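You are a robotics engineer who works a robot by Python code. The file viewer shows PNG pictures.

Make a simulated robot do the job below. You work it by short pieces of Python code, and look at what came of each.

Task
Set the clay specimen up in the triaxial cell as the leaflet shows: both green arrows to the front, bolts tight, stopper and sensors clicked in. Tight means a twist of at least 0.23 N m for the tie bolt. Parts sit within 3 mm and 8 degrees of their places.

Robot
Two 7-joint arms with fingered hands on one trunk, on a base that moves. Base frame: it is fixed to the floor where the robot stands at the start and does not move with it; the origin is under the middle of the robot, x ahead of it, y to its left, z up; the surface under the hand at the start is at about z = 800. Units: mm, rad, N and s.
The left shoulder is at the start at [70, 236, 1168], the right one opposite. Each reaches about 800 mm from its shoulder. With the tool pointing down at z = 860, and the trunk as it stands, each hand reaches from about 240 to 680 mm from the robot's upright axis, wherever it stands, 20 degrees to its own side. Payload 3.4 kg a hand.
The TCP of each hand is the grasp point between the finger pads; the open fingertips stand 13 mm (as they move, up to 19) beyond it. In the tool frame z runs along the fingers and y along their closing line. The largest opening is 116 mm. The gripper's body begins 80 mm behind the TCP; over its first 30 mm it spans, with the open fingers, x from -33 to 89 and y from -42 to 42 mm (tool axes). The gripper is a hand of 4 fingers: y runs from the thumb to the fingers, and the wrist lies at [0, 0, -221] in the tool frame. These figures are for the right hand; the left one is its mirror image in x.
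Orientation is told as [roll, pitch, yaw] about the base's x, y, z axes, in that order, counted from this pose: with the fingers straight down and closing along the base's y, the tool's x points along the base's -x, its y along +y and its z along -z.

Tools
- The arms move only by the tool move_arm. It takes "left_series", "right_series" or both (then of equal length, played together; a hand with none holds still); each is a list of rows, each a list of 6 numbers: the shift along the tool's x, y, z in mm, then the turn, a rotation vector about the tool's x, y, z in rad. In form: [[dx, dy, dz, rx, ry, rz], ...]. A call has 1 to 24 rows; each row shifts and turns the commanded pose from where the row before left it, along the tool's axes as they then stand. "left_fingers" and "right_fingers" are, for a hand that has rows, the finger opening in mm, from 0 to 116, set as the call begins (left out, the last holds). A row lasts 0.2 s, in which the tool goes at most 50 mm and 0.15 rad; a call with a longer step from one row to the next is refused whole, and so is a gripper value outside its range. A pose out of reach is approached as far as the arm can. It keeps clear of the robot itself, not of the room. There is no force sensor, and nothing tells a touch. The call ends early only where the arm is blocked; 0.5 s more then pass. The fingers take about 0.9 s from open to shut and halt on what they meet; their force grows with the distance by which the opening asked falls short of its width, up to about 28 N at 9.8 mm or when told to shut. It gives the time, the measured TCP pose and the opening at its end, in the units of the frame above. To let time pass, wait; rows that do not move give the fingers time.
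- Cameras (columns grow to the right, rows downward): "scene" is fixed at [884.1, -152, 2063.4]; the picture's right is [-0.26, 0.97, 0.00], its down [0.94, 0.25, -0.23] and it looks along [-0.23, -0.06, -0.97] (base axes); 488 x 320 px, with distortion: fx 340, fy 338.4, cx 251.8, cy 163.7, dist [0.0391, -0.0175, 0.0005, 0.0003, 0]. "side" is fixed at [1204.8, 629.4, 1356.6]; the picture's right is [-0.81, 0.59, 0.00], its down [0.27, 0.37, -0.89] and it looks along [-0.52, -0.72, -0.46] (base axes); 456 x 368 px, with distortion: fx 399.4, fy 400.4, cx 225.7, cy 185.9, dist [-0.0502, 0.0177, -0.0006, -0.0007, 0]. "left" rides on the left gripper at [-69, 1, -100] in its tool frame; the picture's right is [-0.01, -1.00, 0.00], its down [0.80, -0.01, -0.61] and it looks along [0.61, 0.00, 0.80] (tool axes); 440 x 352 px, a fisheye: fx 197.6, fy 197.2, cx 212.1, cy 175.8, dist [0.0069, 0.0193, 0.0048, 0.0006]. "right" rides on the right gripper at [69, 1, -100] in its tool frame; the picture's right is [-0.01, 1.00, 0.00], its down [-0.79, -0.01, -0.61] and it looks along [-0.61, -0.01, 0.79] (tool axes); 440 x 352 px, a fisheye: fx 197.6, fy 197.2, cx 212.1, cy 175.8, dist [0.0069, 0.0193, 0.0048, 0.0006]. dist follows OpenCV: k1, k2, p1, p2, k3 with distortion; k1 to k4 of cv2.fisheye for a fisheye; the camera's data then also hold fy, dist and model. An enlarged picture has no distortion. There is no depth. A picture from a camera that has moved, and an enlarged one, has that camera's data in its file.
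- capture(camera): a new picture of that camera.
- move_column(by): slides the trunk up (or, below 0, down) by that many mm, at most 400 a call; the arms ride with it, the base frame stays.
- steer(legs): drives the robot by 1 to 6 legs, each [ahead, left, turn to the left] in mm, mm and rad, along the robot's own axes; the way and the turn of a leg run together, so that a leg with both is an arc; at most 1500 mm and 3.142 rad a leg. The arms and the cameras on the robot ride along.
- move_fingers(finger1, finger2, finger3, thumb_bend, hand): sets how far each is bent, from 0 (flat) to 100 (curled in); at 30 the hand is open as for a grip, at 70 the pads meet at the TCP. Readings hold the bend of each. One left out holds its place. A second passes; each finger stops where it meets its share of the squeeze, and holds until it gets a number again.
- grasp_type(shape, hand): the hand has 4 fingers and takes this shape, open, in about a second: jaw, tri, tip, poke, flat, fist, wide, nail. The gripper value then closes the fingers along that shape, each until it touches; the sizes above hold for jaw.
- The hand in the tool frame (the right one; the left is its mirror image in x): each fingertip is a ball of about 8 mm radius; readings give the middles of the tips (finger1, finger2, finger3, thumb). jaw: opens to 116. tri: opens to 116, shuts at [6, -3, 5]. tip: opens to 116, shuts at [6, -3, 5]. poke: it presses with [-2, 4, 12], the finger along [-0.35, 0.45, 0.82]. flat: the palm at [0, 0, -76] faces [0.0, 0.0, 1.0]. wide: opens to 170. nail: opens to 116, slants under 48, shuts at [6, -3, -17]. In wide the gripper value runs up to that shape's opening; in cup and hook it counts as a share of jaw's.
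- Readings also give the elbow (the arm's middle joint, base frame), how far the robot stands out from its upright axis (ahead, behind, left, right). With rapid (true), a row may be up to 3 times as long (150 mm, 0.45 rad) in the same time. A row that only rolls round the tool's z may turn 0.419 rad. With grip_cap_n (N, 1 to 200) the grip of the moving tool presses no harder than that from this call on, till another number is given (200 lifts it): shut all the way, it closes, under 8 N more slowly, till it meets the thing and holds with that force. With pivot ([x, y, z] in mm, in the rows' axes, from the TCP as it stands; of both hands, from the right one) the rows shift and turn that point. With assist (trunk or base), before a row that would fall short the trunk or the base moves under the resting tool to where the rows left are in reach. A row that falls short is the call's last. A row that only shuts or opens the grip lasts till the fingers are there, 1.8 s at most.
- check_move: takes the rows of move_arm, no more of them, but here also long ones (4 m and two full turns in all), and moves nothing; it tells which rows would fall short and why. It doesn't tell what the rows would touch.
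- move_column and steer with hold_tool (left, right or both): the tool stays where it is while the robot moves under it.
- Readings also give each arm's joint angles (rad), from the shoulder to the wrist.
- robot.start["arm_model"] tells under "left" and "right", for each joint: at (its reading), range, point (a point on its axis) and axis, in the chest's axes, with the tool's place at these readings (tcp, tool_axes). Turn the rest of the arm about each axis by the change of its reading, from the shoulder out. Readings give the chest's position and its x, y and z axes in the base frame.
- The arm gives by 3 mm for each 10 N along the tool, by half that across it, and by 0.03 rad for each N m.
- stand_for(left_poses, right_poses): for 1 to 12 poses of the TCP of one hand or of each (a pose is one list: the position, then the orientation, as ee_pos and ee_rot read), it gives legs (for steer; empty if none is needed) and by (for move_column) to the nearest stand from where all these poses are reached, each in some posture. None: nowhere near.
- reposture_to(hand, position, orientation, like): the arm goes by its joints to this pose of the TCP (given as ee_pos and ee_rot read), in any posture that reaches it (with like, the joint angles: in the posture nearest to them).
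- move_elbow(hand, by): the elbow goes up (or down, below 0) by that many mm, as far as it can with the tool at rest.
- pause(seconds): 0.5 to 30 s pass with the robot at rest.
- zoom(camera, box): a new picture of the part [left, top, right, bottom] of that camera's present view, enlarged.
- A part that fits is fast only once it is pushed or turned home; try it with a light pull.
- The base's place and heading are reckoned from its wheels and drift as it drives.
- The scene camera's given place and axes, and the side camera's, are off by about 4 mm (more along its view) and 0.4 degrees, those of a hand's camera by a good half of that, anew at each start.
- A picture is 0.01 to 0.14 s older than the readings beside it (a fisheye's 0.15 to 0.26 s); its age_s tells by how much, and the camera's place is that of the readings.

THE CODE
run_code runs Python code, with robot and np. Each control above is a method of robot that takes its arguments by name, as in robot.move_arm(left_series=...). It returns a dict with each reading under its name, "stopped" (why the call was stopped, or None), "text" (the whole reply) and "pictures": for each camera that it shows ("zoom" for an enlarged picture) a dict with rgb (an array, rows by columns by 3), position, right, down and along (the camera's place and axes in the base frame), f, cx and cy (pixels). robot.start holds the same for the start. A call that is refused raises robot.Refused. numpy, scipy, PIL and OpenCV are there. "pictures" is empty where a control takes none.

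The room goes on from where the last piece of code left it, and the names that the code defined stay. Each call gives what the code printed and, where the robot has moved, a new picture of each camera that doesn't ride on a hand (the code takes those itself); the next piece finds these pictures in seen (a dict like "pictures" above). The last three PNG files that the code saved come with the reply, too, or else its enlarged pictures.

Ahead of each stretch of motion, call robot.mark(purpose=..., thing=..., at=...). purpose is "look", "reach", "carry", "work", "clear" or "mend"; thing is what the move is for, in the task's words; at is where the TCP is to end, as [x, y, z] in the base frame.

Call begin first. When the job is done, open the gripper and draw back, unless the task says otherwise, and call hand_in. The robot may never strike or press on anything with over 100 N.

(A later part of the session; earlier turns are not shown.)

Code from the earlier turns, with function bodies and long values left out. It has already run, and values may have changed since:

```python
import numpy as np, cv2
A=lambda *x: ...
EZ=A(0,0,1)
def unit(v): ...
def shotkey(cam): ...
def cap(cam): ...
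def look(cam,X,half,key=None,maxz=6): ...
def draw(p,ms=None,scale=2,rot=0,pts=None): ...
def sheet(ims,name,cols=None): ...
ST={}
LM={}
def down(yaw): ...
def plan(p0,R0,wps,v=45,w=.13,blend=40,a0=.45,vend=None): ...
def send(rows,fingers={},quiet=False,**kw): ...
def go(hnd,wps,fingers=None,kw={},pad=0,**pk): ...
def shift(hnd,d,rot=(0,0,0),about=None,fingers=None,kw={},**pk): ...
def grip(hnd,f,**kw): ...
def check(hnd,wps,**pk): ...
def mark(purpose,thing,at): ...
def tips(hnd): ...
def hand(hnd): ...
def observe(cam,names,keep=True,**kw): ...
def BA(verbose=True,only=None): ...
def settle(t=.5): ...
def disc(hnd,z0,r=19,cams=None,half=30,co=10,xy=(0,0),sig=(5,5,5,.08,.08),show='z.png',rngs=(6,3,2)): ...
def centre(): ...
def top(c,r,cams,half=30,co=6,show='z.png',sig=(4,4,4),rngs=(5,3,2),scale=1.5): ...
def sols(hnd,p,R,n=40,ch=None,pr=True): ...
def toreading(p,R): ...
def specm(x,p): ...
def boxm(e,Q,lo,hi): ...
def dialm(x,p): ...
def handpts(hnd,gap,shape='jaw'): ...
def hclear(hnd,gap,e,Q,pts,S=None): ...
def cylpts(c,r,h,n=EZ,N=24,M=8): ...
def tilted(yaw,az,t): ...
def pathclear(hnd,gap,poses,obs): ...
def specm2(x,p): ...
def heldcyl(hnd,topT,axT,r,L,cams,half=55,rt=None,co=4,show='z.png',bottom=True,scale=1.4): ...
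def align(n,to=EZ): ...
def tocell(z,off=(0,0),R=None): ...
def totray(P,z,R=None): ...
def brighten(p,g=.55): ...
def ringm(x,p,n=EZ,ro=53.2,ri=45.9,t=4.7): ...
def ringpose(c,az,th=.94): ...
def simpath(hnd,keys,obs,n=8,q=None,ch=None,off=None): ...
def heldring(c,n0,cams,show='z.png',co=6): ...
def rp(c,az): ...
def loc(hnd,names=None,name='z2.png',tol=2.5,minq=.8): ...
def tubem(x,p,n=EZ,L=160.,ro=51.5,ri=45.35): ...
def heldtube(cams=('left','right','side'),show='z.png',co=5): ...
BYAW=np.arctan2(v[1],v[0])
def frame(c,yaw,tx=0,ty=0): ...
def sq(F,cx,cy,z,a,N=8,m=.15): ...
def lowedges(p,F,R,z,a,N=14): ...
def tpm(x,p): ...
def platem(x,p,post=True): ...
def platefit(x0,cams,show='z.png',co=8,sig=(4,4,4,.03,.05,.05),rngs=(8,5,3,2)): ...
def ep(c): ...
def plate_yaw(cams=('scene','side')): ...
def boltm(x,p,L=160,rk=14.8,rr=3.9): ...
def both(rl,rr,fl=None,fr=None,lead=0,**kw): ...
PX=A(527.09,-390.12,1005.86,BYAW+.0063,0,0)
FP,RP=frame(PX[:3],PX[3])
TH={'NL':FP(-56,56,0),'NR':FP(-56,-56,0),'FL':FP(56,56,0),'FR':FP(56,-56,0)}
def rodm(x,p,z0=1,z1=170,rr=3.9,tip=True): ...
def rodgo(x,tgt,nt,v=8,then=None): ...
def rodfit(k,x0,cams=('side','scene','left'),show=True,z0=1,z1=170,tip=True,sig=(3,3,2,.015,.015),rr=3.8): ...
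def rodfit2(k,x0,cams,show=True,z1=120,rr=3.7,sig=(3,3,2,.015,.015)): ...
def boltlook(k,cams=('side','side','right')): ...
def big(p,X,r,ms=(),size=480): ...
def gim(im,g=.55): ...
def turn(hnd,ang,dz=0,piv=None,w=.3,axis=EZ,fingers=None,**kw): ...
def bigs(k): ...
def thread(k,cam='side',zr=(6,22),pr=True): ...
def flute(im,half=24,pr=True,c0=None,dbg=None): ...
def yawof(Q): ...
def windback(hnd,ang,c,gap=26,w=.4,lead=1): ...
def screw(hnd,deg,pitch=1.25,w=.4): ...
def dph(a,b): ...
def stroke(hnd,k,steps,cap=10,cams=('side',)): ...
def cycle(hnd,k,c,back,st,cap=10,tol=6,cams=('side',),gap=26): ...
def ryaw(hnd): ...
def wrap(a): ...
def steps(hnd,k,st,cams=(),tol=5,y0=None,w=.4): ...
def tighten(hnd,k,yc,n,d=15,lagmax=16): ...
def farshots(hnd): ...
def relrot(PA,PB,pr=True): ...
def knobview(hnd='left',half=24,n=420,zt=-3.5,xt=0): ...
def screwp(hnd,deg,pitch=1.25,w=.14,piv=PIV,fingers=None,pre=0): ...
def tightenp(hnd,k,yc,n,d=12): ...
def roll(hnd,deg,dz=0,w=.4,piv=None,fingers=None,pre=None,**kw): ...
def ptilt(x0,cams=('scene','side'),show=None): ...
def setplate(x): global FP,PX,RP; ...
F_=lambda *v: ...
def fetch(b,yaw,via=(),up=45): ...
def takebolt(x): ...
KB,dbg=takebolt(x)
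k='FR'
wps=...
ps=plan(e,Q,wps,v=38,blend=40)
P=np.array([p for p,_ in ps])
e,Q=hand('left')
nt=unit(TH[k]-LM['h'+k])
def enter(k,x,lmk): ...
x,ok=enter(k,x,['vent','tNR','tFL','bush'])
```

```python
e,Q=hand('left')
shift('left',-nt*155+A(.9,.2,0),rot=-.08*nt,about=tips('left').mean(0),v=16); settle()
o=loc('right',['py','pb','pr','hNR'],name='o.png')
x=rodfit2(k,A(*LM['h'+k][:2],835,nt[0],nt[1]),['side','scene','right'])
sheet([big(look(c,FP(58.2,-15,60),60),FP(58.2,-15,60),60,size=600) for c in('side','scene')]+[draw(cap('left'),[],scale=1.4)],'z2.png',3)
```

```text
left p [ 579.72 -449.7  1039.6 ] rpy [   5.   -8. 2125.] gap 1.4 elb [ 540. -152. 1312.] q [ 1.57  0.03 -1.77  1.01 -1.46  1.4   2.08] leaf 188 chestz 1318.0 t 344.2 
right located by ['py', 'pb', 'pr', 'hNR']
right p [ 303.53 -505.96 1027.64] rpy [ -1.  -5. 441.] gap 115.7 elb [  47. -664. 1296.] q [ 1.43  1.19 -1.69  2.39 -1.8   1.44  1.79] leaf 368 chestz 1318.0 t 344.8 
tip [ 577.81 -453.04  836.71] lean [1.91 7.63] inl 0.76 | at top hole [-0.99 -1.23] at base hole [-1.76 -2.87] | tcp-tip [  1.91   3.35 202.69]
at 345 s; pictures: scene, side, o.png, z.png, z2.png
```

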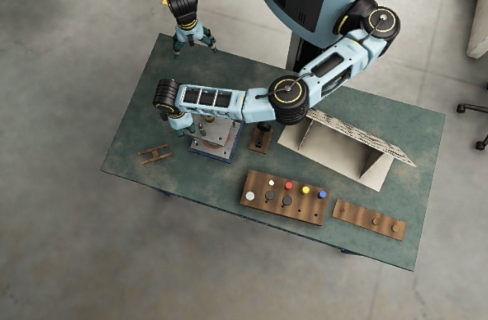

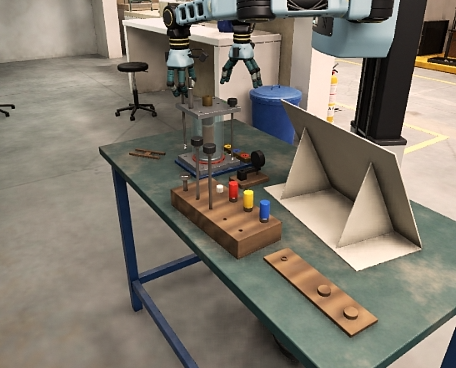

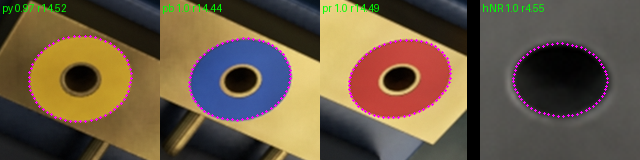

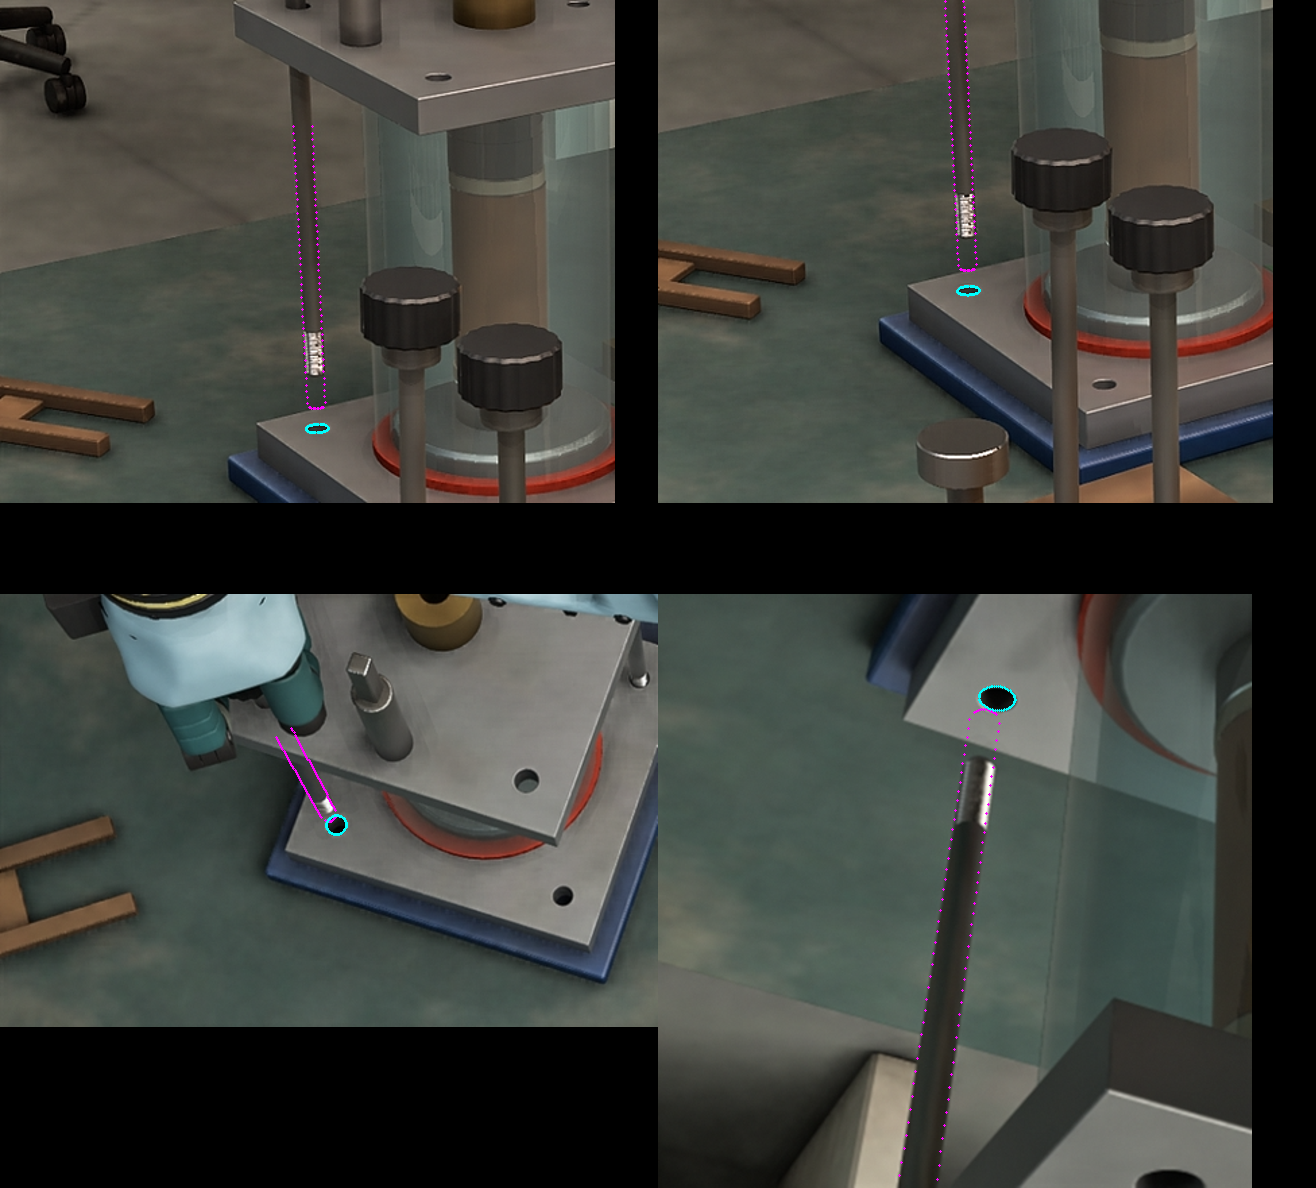

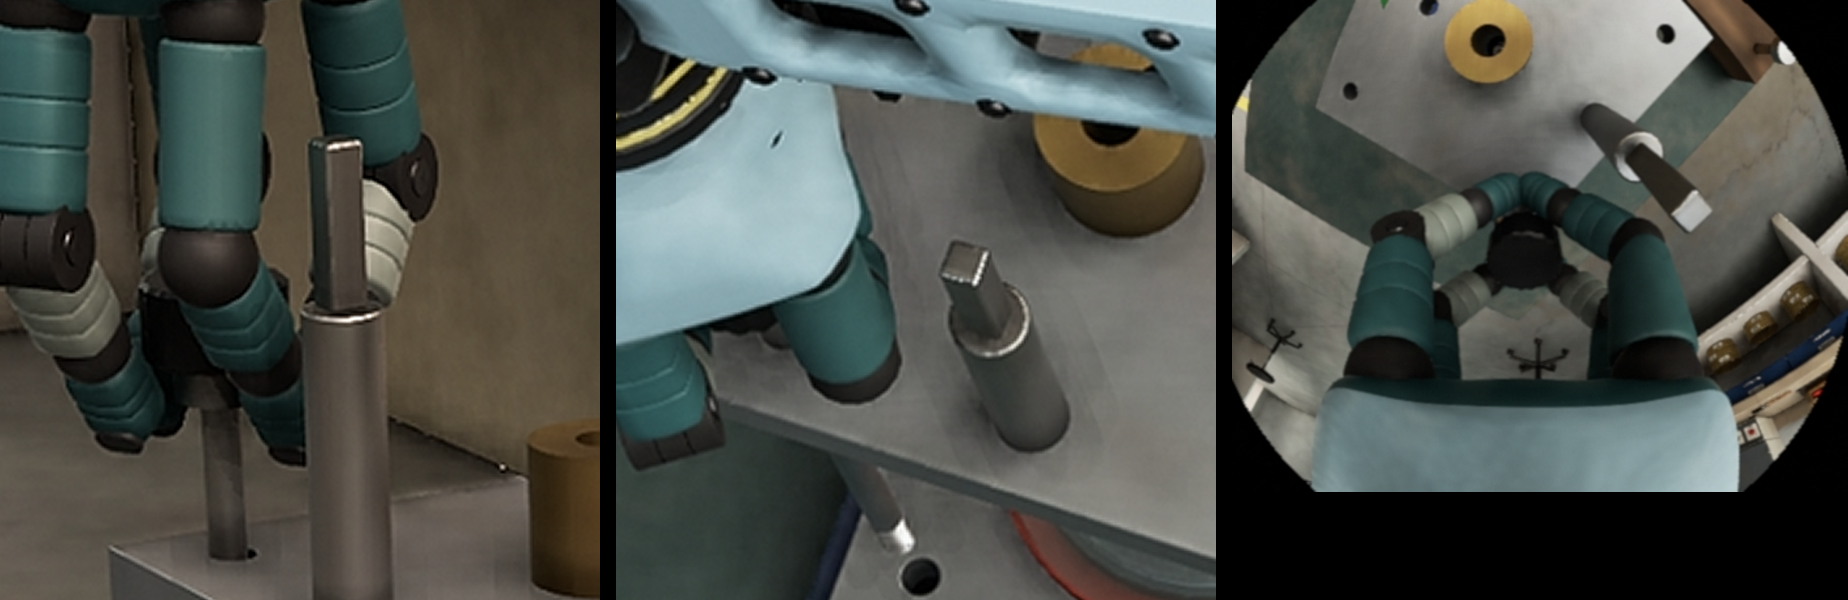

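```python
xp=platefit(PX,['scene','side'],show='z2.png',co=4,rngs=(5,3,2,2))
x=rodfit2(k,A(578,-452.5,850,0,.005),['side','scene','right'],show=False)
e,Q=hand('left'); print(((tips('left')-e)@Q).round(1).tolist(), ST['left_bend'], e)
ps=[look('side',TH[k]+EZ*30,30),look('left',e,35),look('left',TH[k],35)]
sheet([big(ps[0],TH[k]+EZ*30,40,size=640),draw(brighten(ps[1]),[],scale=1.4) if False else gim(ps[1]['rgb'].astype(float)).resize((640,640)),gim(ps[2]['rgb'].astype(float)).resize((640,640))],'z.png',3)
```

```text
plate centre [ 526.64 -390.56 1005.67] yaw-base mrad -9.5 tilt [-1.4   3.99] {'inl': 0.6, 'med': 0.41, 'sd': array([0.08, 0.1 , 0.07, 0.  , 0.  , 0.  ])}
tip [ 577.67 -452.97  851.89] lean [5.93 6.51] inl 0.81 | at top hole [-0.55 -1.44] at base hole [-2.04 -2.89] | tcp-tip [  2.13   3.06 187.63]
[[-18.9, 7.8, 2.3], [18.6, 5.6, 3.4], [19.3, -5.4, 3.4], [-19.4, -3.0, 3.3]] [70.0, 72.0, 71.0, 73.0] [ 579.8  -449.91 1039.53]
at 345 s; pictures: z2.png, z.png
```

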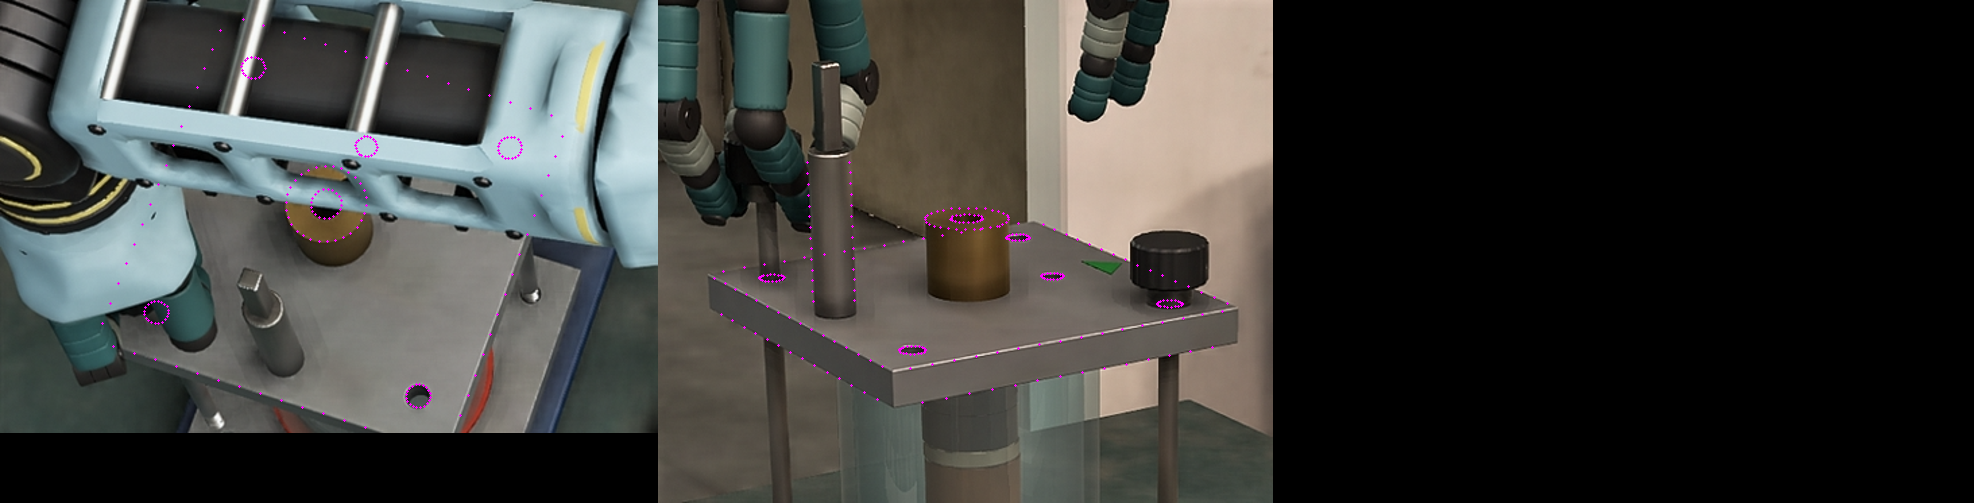

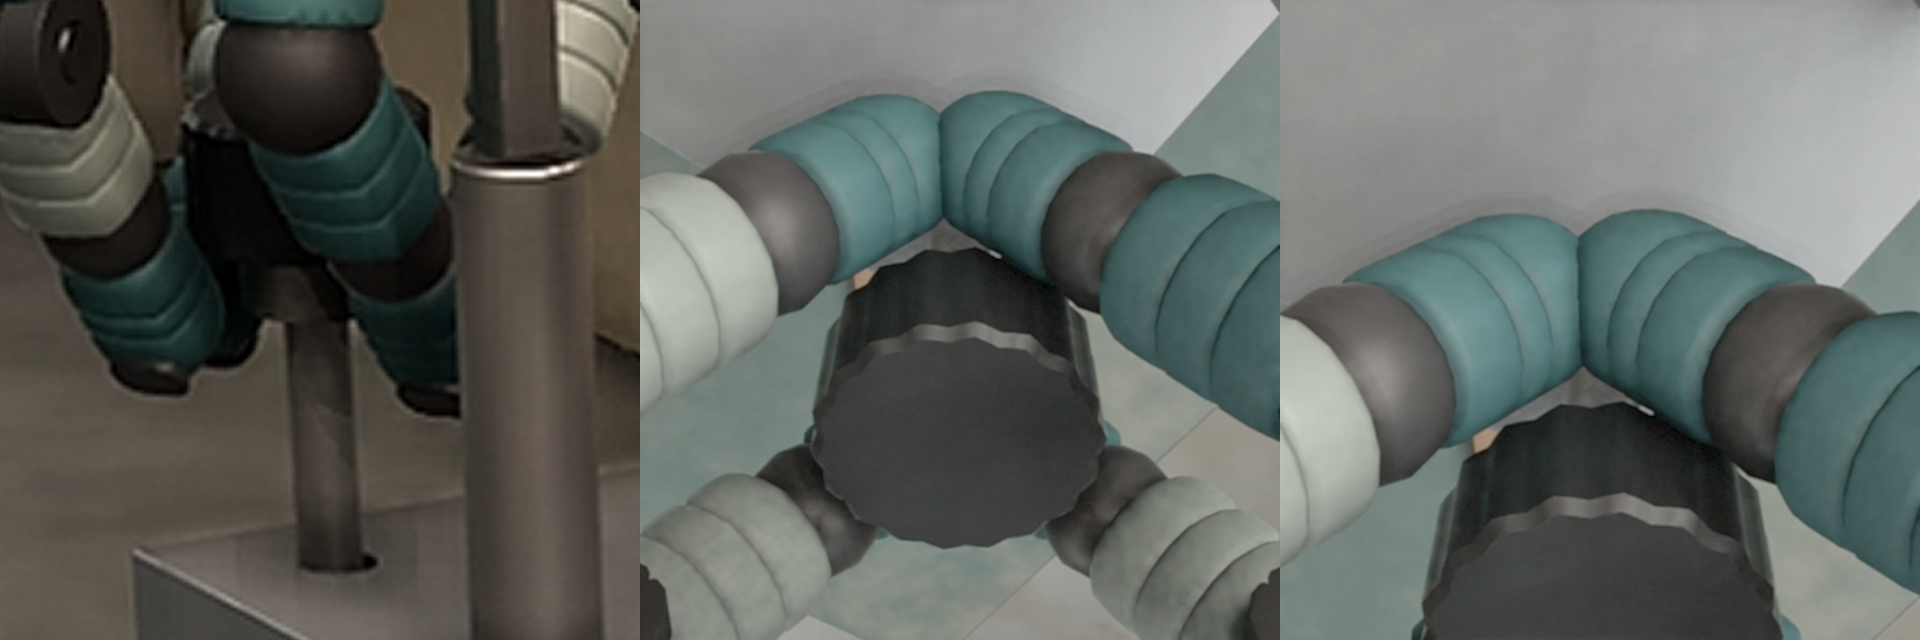

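```python
mark('mend','tie bolt',A(*TH[k][:2],1021))
setplate(A(526.8,-390.65,1005.85,BYAW-.0105,0,0)); H=LM['h'+k]; nt=unit(TH[k]-H); print(nt*1e3)
rodgo(x,H+EZ*6,nt,v=5); settle()
o=loc('right',['py','pb','pr','hNR'],name='o.png')
x=rodfit2(k,A(*H[:2],834,nt[0],nt[1]),['side','scene','right'])
sheet(bigs(k),'z2.png',3)
```

```text
[ -3.47  -0.12 999.99]
left p [ 578.92 -450.5  1021.9 ] rpy [  -5.   -8. 2115.] gap 1.4 elb [ 538. -153. 1303.] q [ 1.54  0.02 -1.79  1.   -1.48  1.37  2.08] leaf 182 chestz 1318.0 t 346.4 
right located by ['py', 'pb', 'pr', 'hNR']
right p [ 303.53 -505.97 1027.62] rpy [ -1.  -5. 441.] gap 115.7 elb [  47. -664. 1296.] q [ 1.43  1.19 -1.69  2.39 -1.8   1.44  1.79] leaf 368 chestz 1318.0 t 346.9 
tip [ 580.75 -450.95  834.53] lean [-13.24   1.39] inl 0.83 | at top hole [-0.46 -0.45] at base hole [ 1.28 -0.72] | tcp-tip [ -1.93   0.35 187.37]
at 347 s; pictures: scene, side, o.png, z.png, z2.png
```

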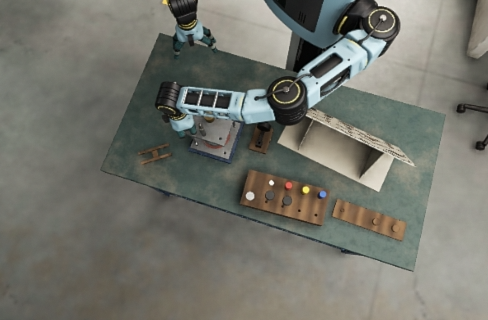

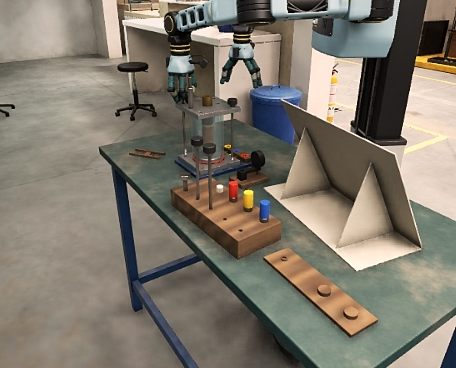

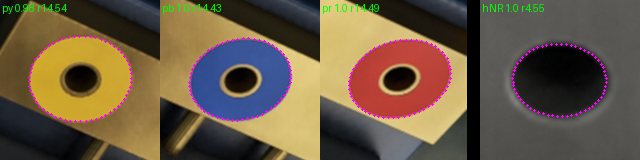

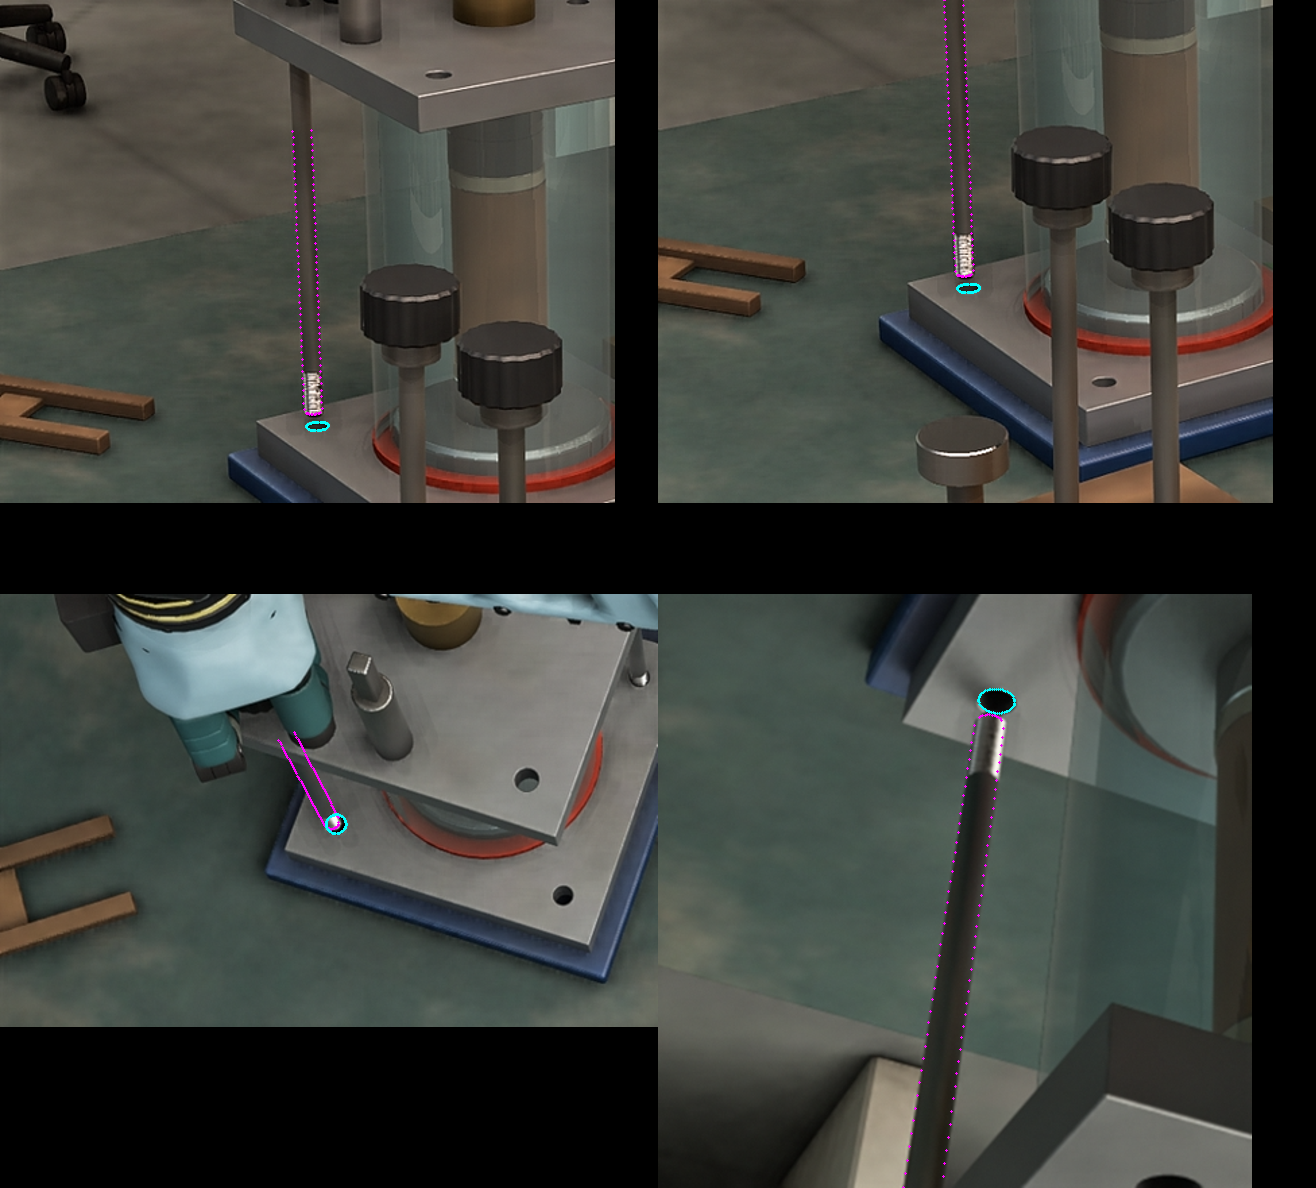

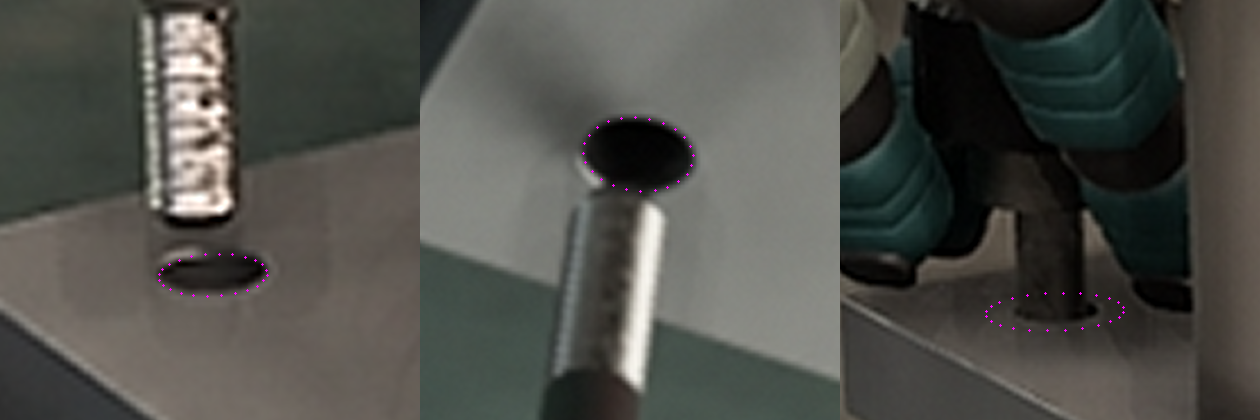

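```python
e,Q=hand('left')
top_=x[:3]+unit(A(x[3],x[4],1))*175
shift('left',A(.2,.3,-2.6),rot=A(.002,.0055,0),about=top_,v=2); settle()
o=loc('right',['py','pb','pr','hNR'],name='o.png')
x=rodfit2(k,A(*H[:2],832,nt[0],nt[1]),['side','scene','right'],show=False)
sheet(bigs(k),'z2.png',3)
```

```text
left p [ 580.31 -448.69 1019.3 ] rpy [  -5.  -10. 2115.] gap 1.4 elb [ 538. -153. 1302.] q [ 1.54  0.02 -1.8   1.   -1.48  1.37  2.07] leaf 181 chestz 1318.0 t 347.9 
right located by ['py', 'pb', 'pr', 'hNR']
right p [ 303.35 -506.03 1027.64] rpy [ -1.  -5. 441.] gap 115.7 elb [  47. -664. 1296.] q [ 1.43  1.19 -1.69  2.39 -1.8   1.44  1.79] leaf 368 chestz 1318.0 t 348.4 
tip [ 577.01 -451.    831.22] lean [12.25  5.81] inl 0.87 | at top hole [0.21 0.28] at base hole [-2.59 -0.78] | tcp-tip [  3.4    2.31 188.08]
at 348 s; pictures: scene, side, o.png, z2.png
```

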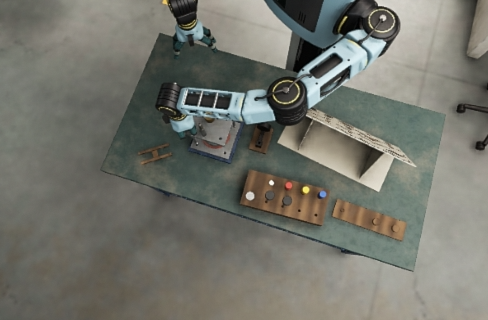

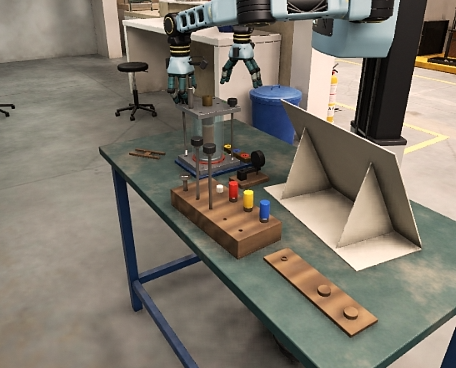

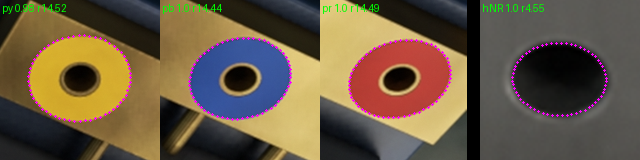

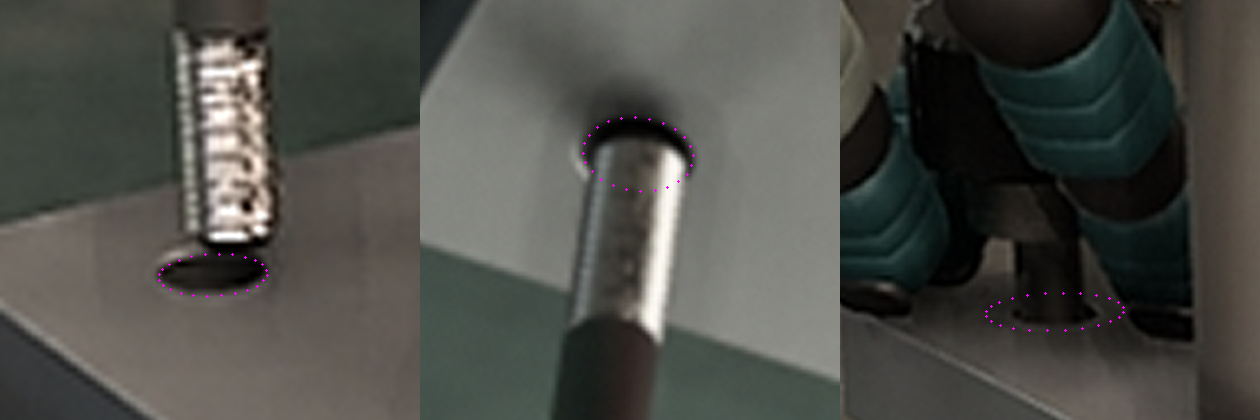

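```python
for j in range(3):
    settle(.7)
    o=observe('right',['py','pb','pr','hNR'],name='o.png',tol=2.5,minq=.8); BA(only=[shotkey('right')],verbose=False)
    x=rodfit2(k,x,['side','scene','right'],show=False)
sheet(bigs(k),'z2.png',3)
```

```text
tip [ 577.44 -450.79  831.41] lean [9.53 3.53] inl 0.83 | at top hole [0.16 0.09] at base hole [-2.16 -0.56] | tcp-tip [  2.98   2.09 187.89]
tip [ 577.16 -450.86  831.2 ] lean [11.8   5.22] inl 0.85 | at top hole [0.28 0.31] at base hole [-2.44 -0.64] | tcp-tip [  3.25   2.17 188.1 ]
tip [ 577.3  -450.95  831.34] lean [10.85  4.51] inl 0.83 | at top hole [0.26 0.09] at base hole [-2.29 -0.73] | tcp-tip [  3.11   2.26 187.96]
at 350 s; pictures: scene, side, o.png, z2.png
```

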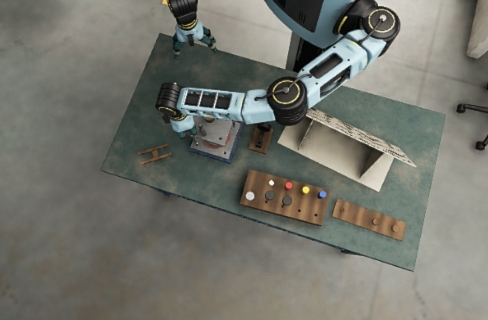

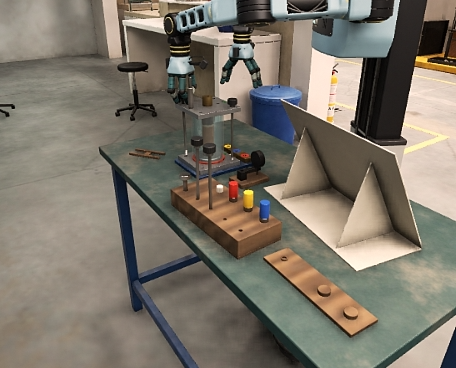

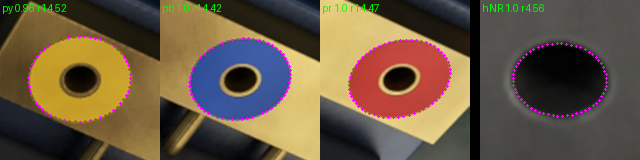

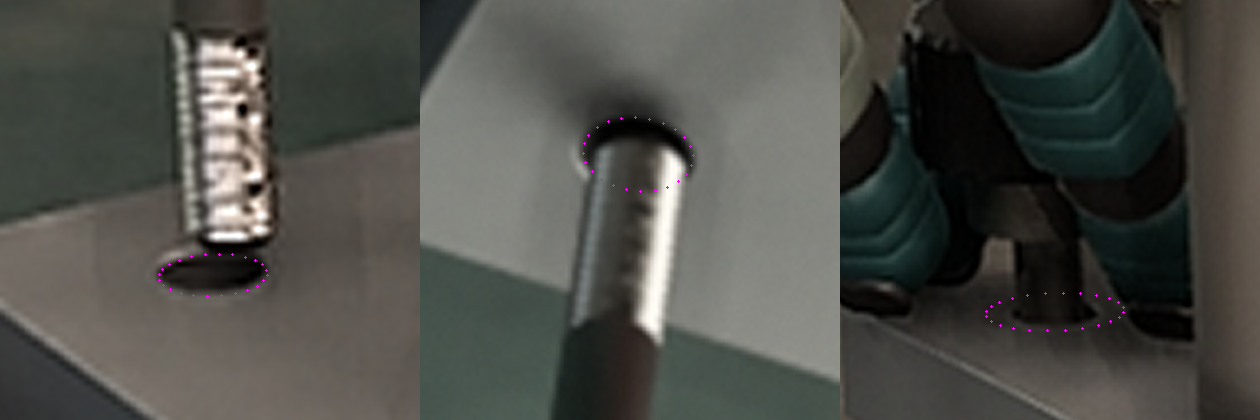

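```python
top_=x[:3]+unit(A(x[3],x[4],1))*175
shift('left',A(-.15,.1,0),rot=A(.001,-.0038,0),about=top_,v=2); settle()
o=observe('right',['py','pb','pr','hNR'],name='o.png',tol=2.5,minq=.8); BA(only=[shotkey('right')],verbose=False)
x=rodfit2(k,A(*H[:2],831.3,0,0),['side','scene','right'],show=False)
sheet(bigs(k),'z2.png',3)
```

```text
left p [ 580.41 -448.69 1019.3 ] rpy [  -5.   -8. 2115.] gap 1.4 elb [ 538. -153. 1302.] q [ 1.54  0.02 -1.8   1.   -1.48  1.37  2.07] leaf 181 chestz 1318.0 t 350.7 
tip [ 577.54 -450.68  831.63] lean [7.46 2.34] inl 0.81 | at top hole [-0.1  -0.02] at base hole [-2.05 -0.45] | tcp-tip [  2.87   1.99 187.67]
at 351 s; pictures: scene, side, o.png, z2.png
```

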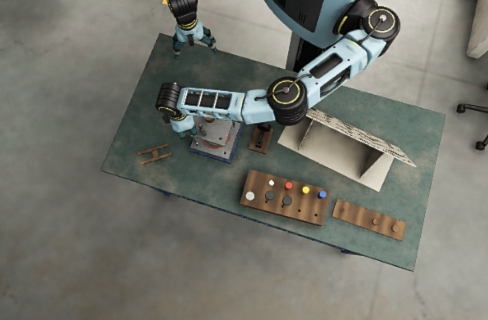

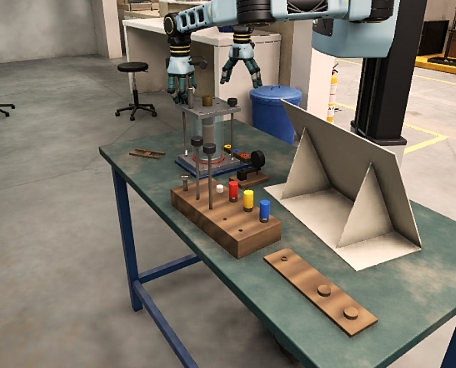

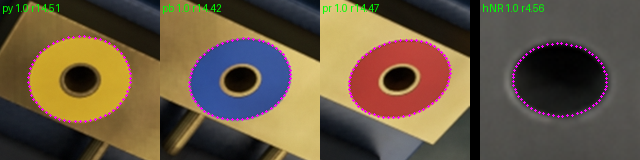

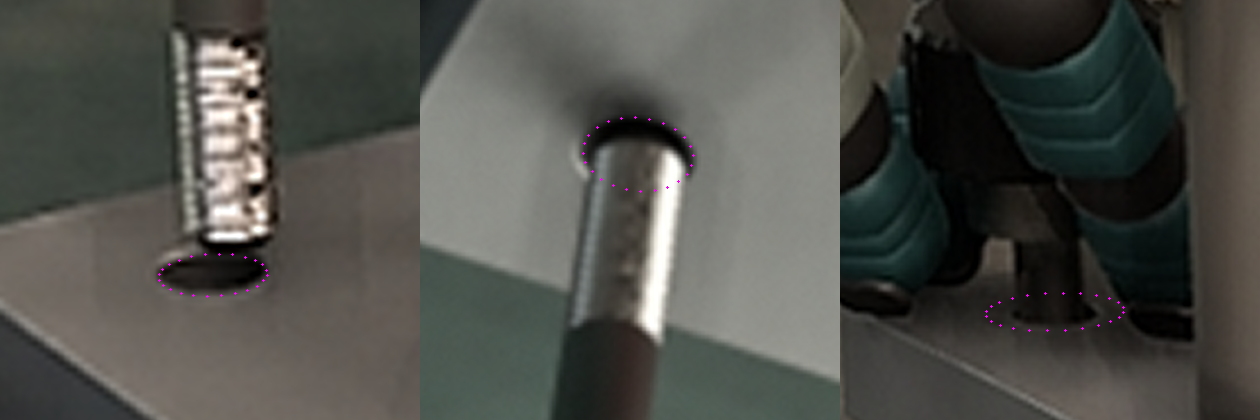

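```python
grip('left',24)
e,Q=hand('left')
go('left',[(A(*TH[k][:2],1032.2),down(yawof(Q)))],v=5); settle()
o=observe('right',['py','pb','pr','hNR'],name='o.png',tol=2.5,minq=.8); BA(only=[shotkey('right')],verbose=False)
x=rodfit2(k,A(*H[:2],828,0,0),['side','scene','right'],show=False); thread(k,'right'); thread(k)
dbg=[]; flute(knobview(),dbg=dbg)
sheet(bigs(k)+dbg,'z2.png',4)
```

```text
left p [ 581.51 -448.19 1019.4 ] rpy [  -5.   -8. 2115.] gap 24.9 elb [ 538. -153. 1302.] q [ 1.54  0.02 -1.8   1.   -1.48  1.37  2.07] leaf 181 chestz 1318.0 t 352.6 
left p [ 577.03 -451.51 1031.2 ] rpy [  -4.   -2. 2116.] gap 24.3 elb [ 539. -152. 1309.] q [ 1.56  0.02 -1.78  1.02 -1.47  1.38  2.09] leaf 186 chestz 1318.0 t 354.0 
tip [ 575.36 -449.2   828.04] lean [20.02 -5.36] inl 0.79 | at top hole [-0.03  0.11] at base hole [-4.21  1.04] | tcp-tip [  1.67  -2.21 203.56]
right thread top 17.80 step -18.9
side thread top 10.50 step -13.4
knob centre 3.3 3.4 r 13.3 phase 10.5 contrast 0.13
at 355 s; pictures: scene, side, o.png, z2.png
```

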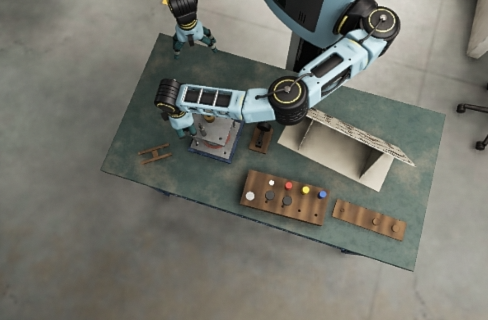

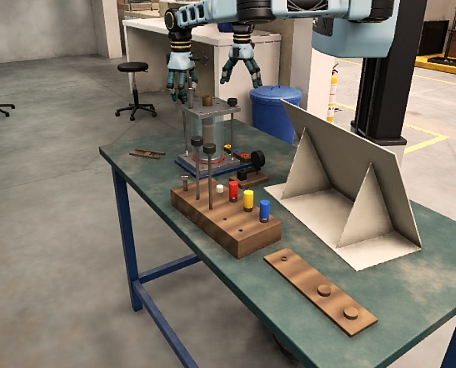

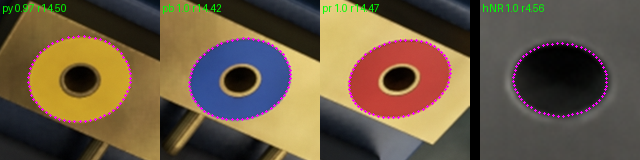

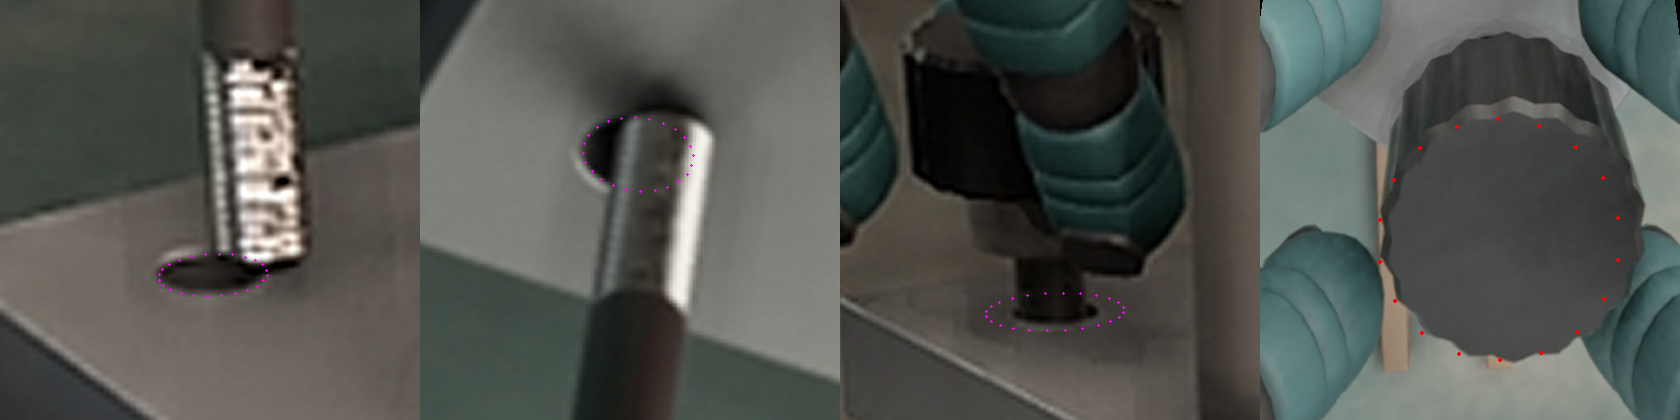

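```python
send({'left':[[.6,-2.2,-.9,0,0,0],[.6,-2.2,-.9,0,0,0]]}); settle()
dbg=[]; flute(knobview(zt=-2.8),dbg=dbg)
grip('left',0,grip_cap_n=10); settle()
flute(knobview(zt=-2.8),dbg=dbg)
def locR(): 
    observe('right',['py','pb','pr','hNR'] if k!='NR' else ['py','pb','pr'],name='o.png',tol=2.5,minq=.8); BA(only=[shotkey('right')],verbose=False)
locR(); x=rodfit2(k,x,['side','scene','right'],show=False)
e,Q=hand('left'); print(((tips('left')-e)@Q).round(1).tolist())
sheet(bigs(k)+dbg,'z2.png',3)
```

```text
left p [ 580.62 -449.39 1033.6 ] rpy [  -2.   -2. 2118.] gap 24.3 elb [ 540. -151. 1309.] q [ 1.56  0.03 -1.78  1.02 -1.47  1.38  2.08] leaf 186 chestz 1318.0 t 355.3 
knob centre -0.9 1.8 r 14.8 phase 10.7 contrast 0.20
left p [ 580.52 -449.49 1033.3 ] rpy [  -4.   -2. 2116.] gap 6.0 elb [ 540. -151. 1309.] q [ 1.56  0.03 -1.78  1.02 -1.47  1.38  2.08] leaf 186 chestz 1318.0 t 357.2 
knob centre 0.3 3.0 r 14.8 phase 6.0 contrast 0.13
tip [ 575.15 -448.96  827.41] lean [24.84 -3.14] inl 0.77 | at top hole [0.64 0.74] at base hole [-4.4   1.28] | tcp-tip [  5.36  -1.64 205.97]
[[-18.4, 8.3, 4.0], [18.3, 6.7, 4.7], [18.9, -7.4, 4.3], [-18.8, -8.2, 3.0]]
at 358 s; pictures: scene, side, o.png, z2.png
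```

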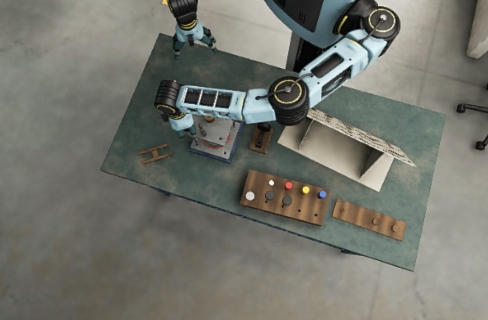

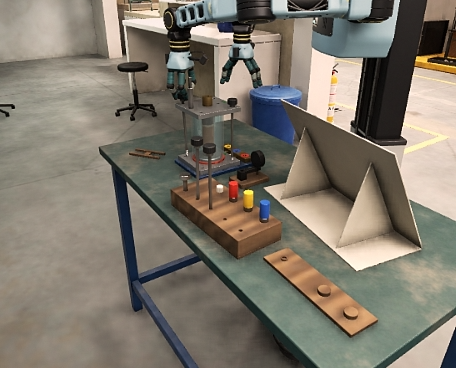

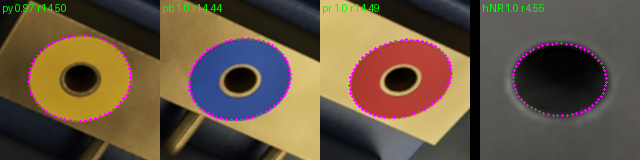

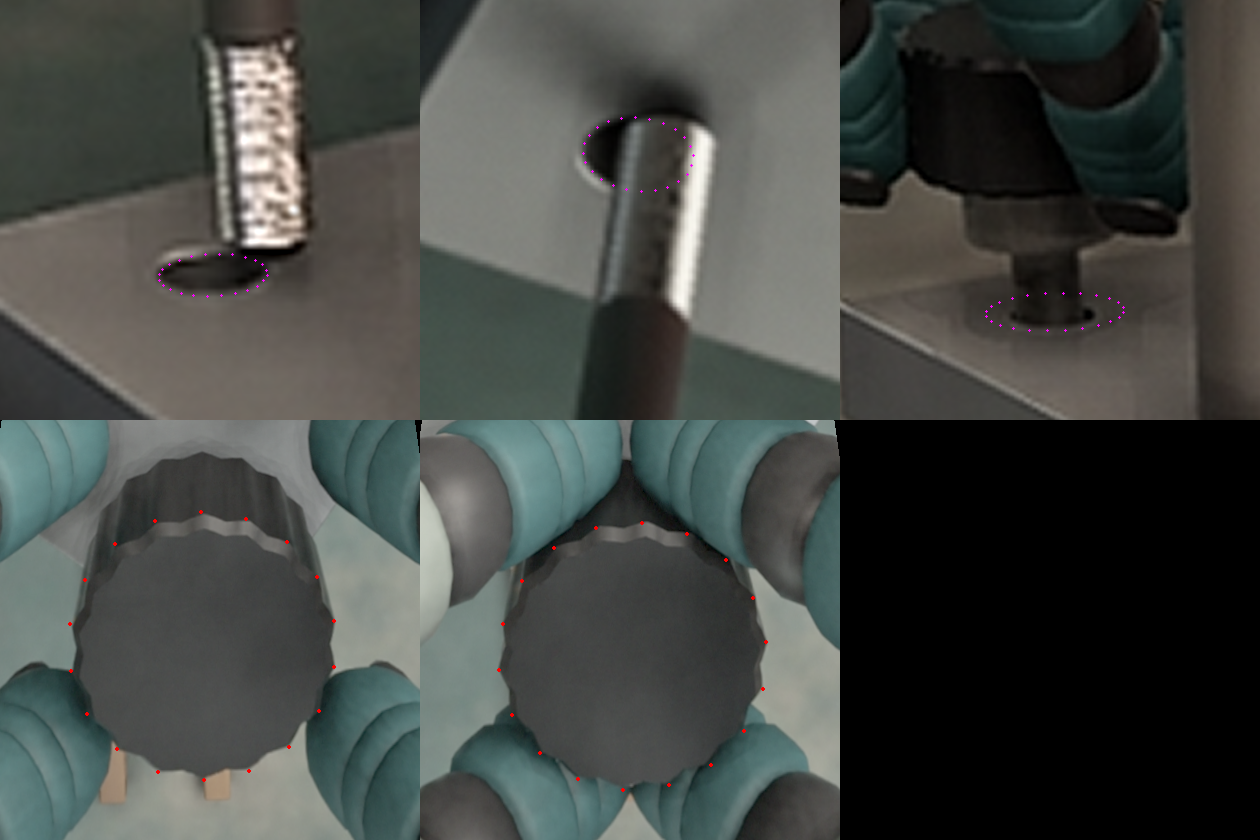

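```python
n_=unit(A(x[3],x[4],1)); shift('left',A(.3,-1.2,1.0),rot=np.cross(n_,nt),about=TH[k]-EZ*7,v=2,w=.012); settle()
locR(); x=rodfit2(k,A(*H[:2],830.5,0,0),['side','scene','right'],show=False)
dbg=[]; flute(knobview(zt=-4),dbg=dbg)
e,Q=hand('left'); print(((tips('left')-e)@Q).round(1).tolist())
sheet(bigs(k)+dbg,'z2.png',4)
```

```text
left p [ 581.63 -452.69 1033.8 ] rpy [ -24.   16. 2116.] gap 5.1 elb [ 540. -151. 1311.] q [ 1.57  0.03 -1.79  1.04 -1.49  1.38  2.1 ] leaf 187 chestz 1318.0 t 359.8 
tip [ 580.29 -448.54  831.25] lean [  1.99 -12.13] inl 0.88 | at top hole [ 1.69 -0.4 ] at base hole [0.72 1.74] | tcp-tip [  1.35  -4.35 202.55]
knob centre 1.0 -0.1 r 14.5 phase 4.9 contrast 0.20
[[-18.4, 8.3, 4.0], [19.6, 7.2, 4.5], [18.9, -7.4, 4.3], [-19.3, -9.0, 3.1]]
at 360 s; pictures: scene, side, o.png, z2.png
```

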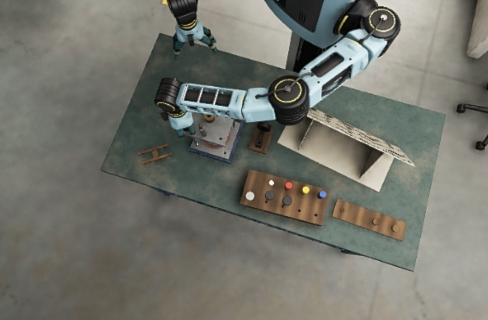

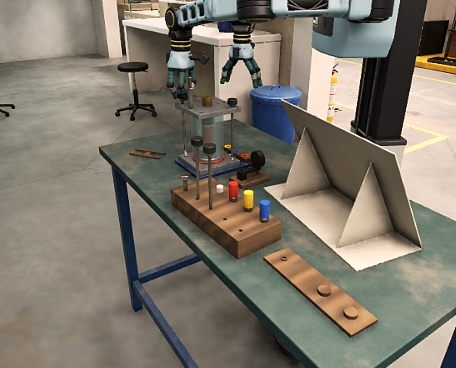

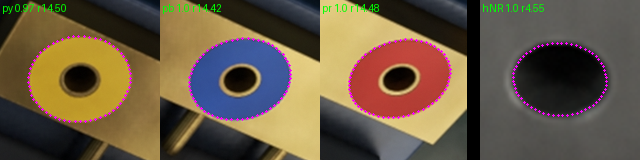

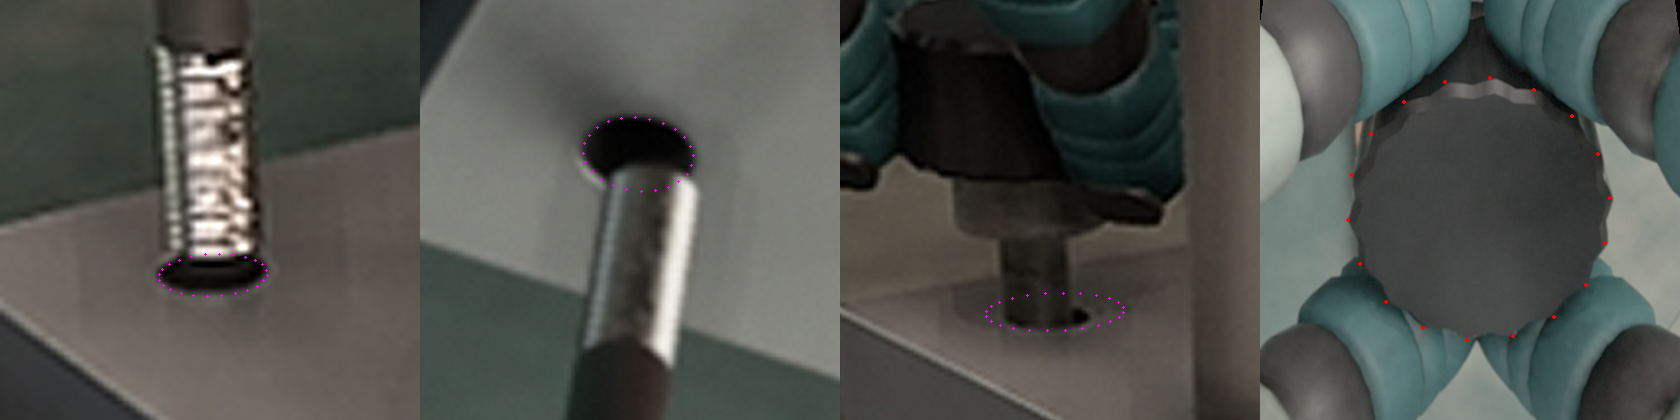

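```python
rodgo(x,H+EZ*1.8,unit(nt+A(.002,0,0)),v=2); settle()
locR(); x=rodfit2(k,A(*H[:2],829.6,0,0),['side','scene','right'],show=False)
dbg=[]; flute(knobview(zt=-4),dbg=dbg)
sheet(bigs(k)+dbg,'z2.png',4)
```

```text
left p [ 580.63 -451.59 1032.1 ] rpy [ -20.   24. 2116.] gap 5.1 elb [ 542. -149. 1311.] q [ 1.57  0.04 -1.79  1.05 -1.49  1.37  2.11] leaf 187 chestz 1318.0 t 361.1 
tip [ 581.59 -451.19  830.09] lean [-8.44  0.41] inl 0.85 | at top hole [ 1.17 -0.85] at base hole [ 2.06 -0.95] | tcp-tip [ -1.06  -0.51 202.01]
knob centre 0.7 0.8 r 14.7 phase 4.6 contrast 0.19
at 362 s; pictures: scene, side, o.png, z2.png
```

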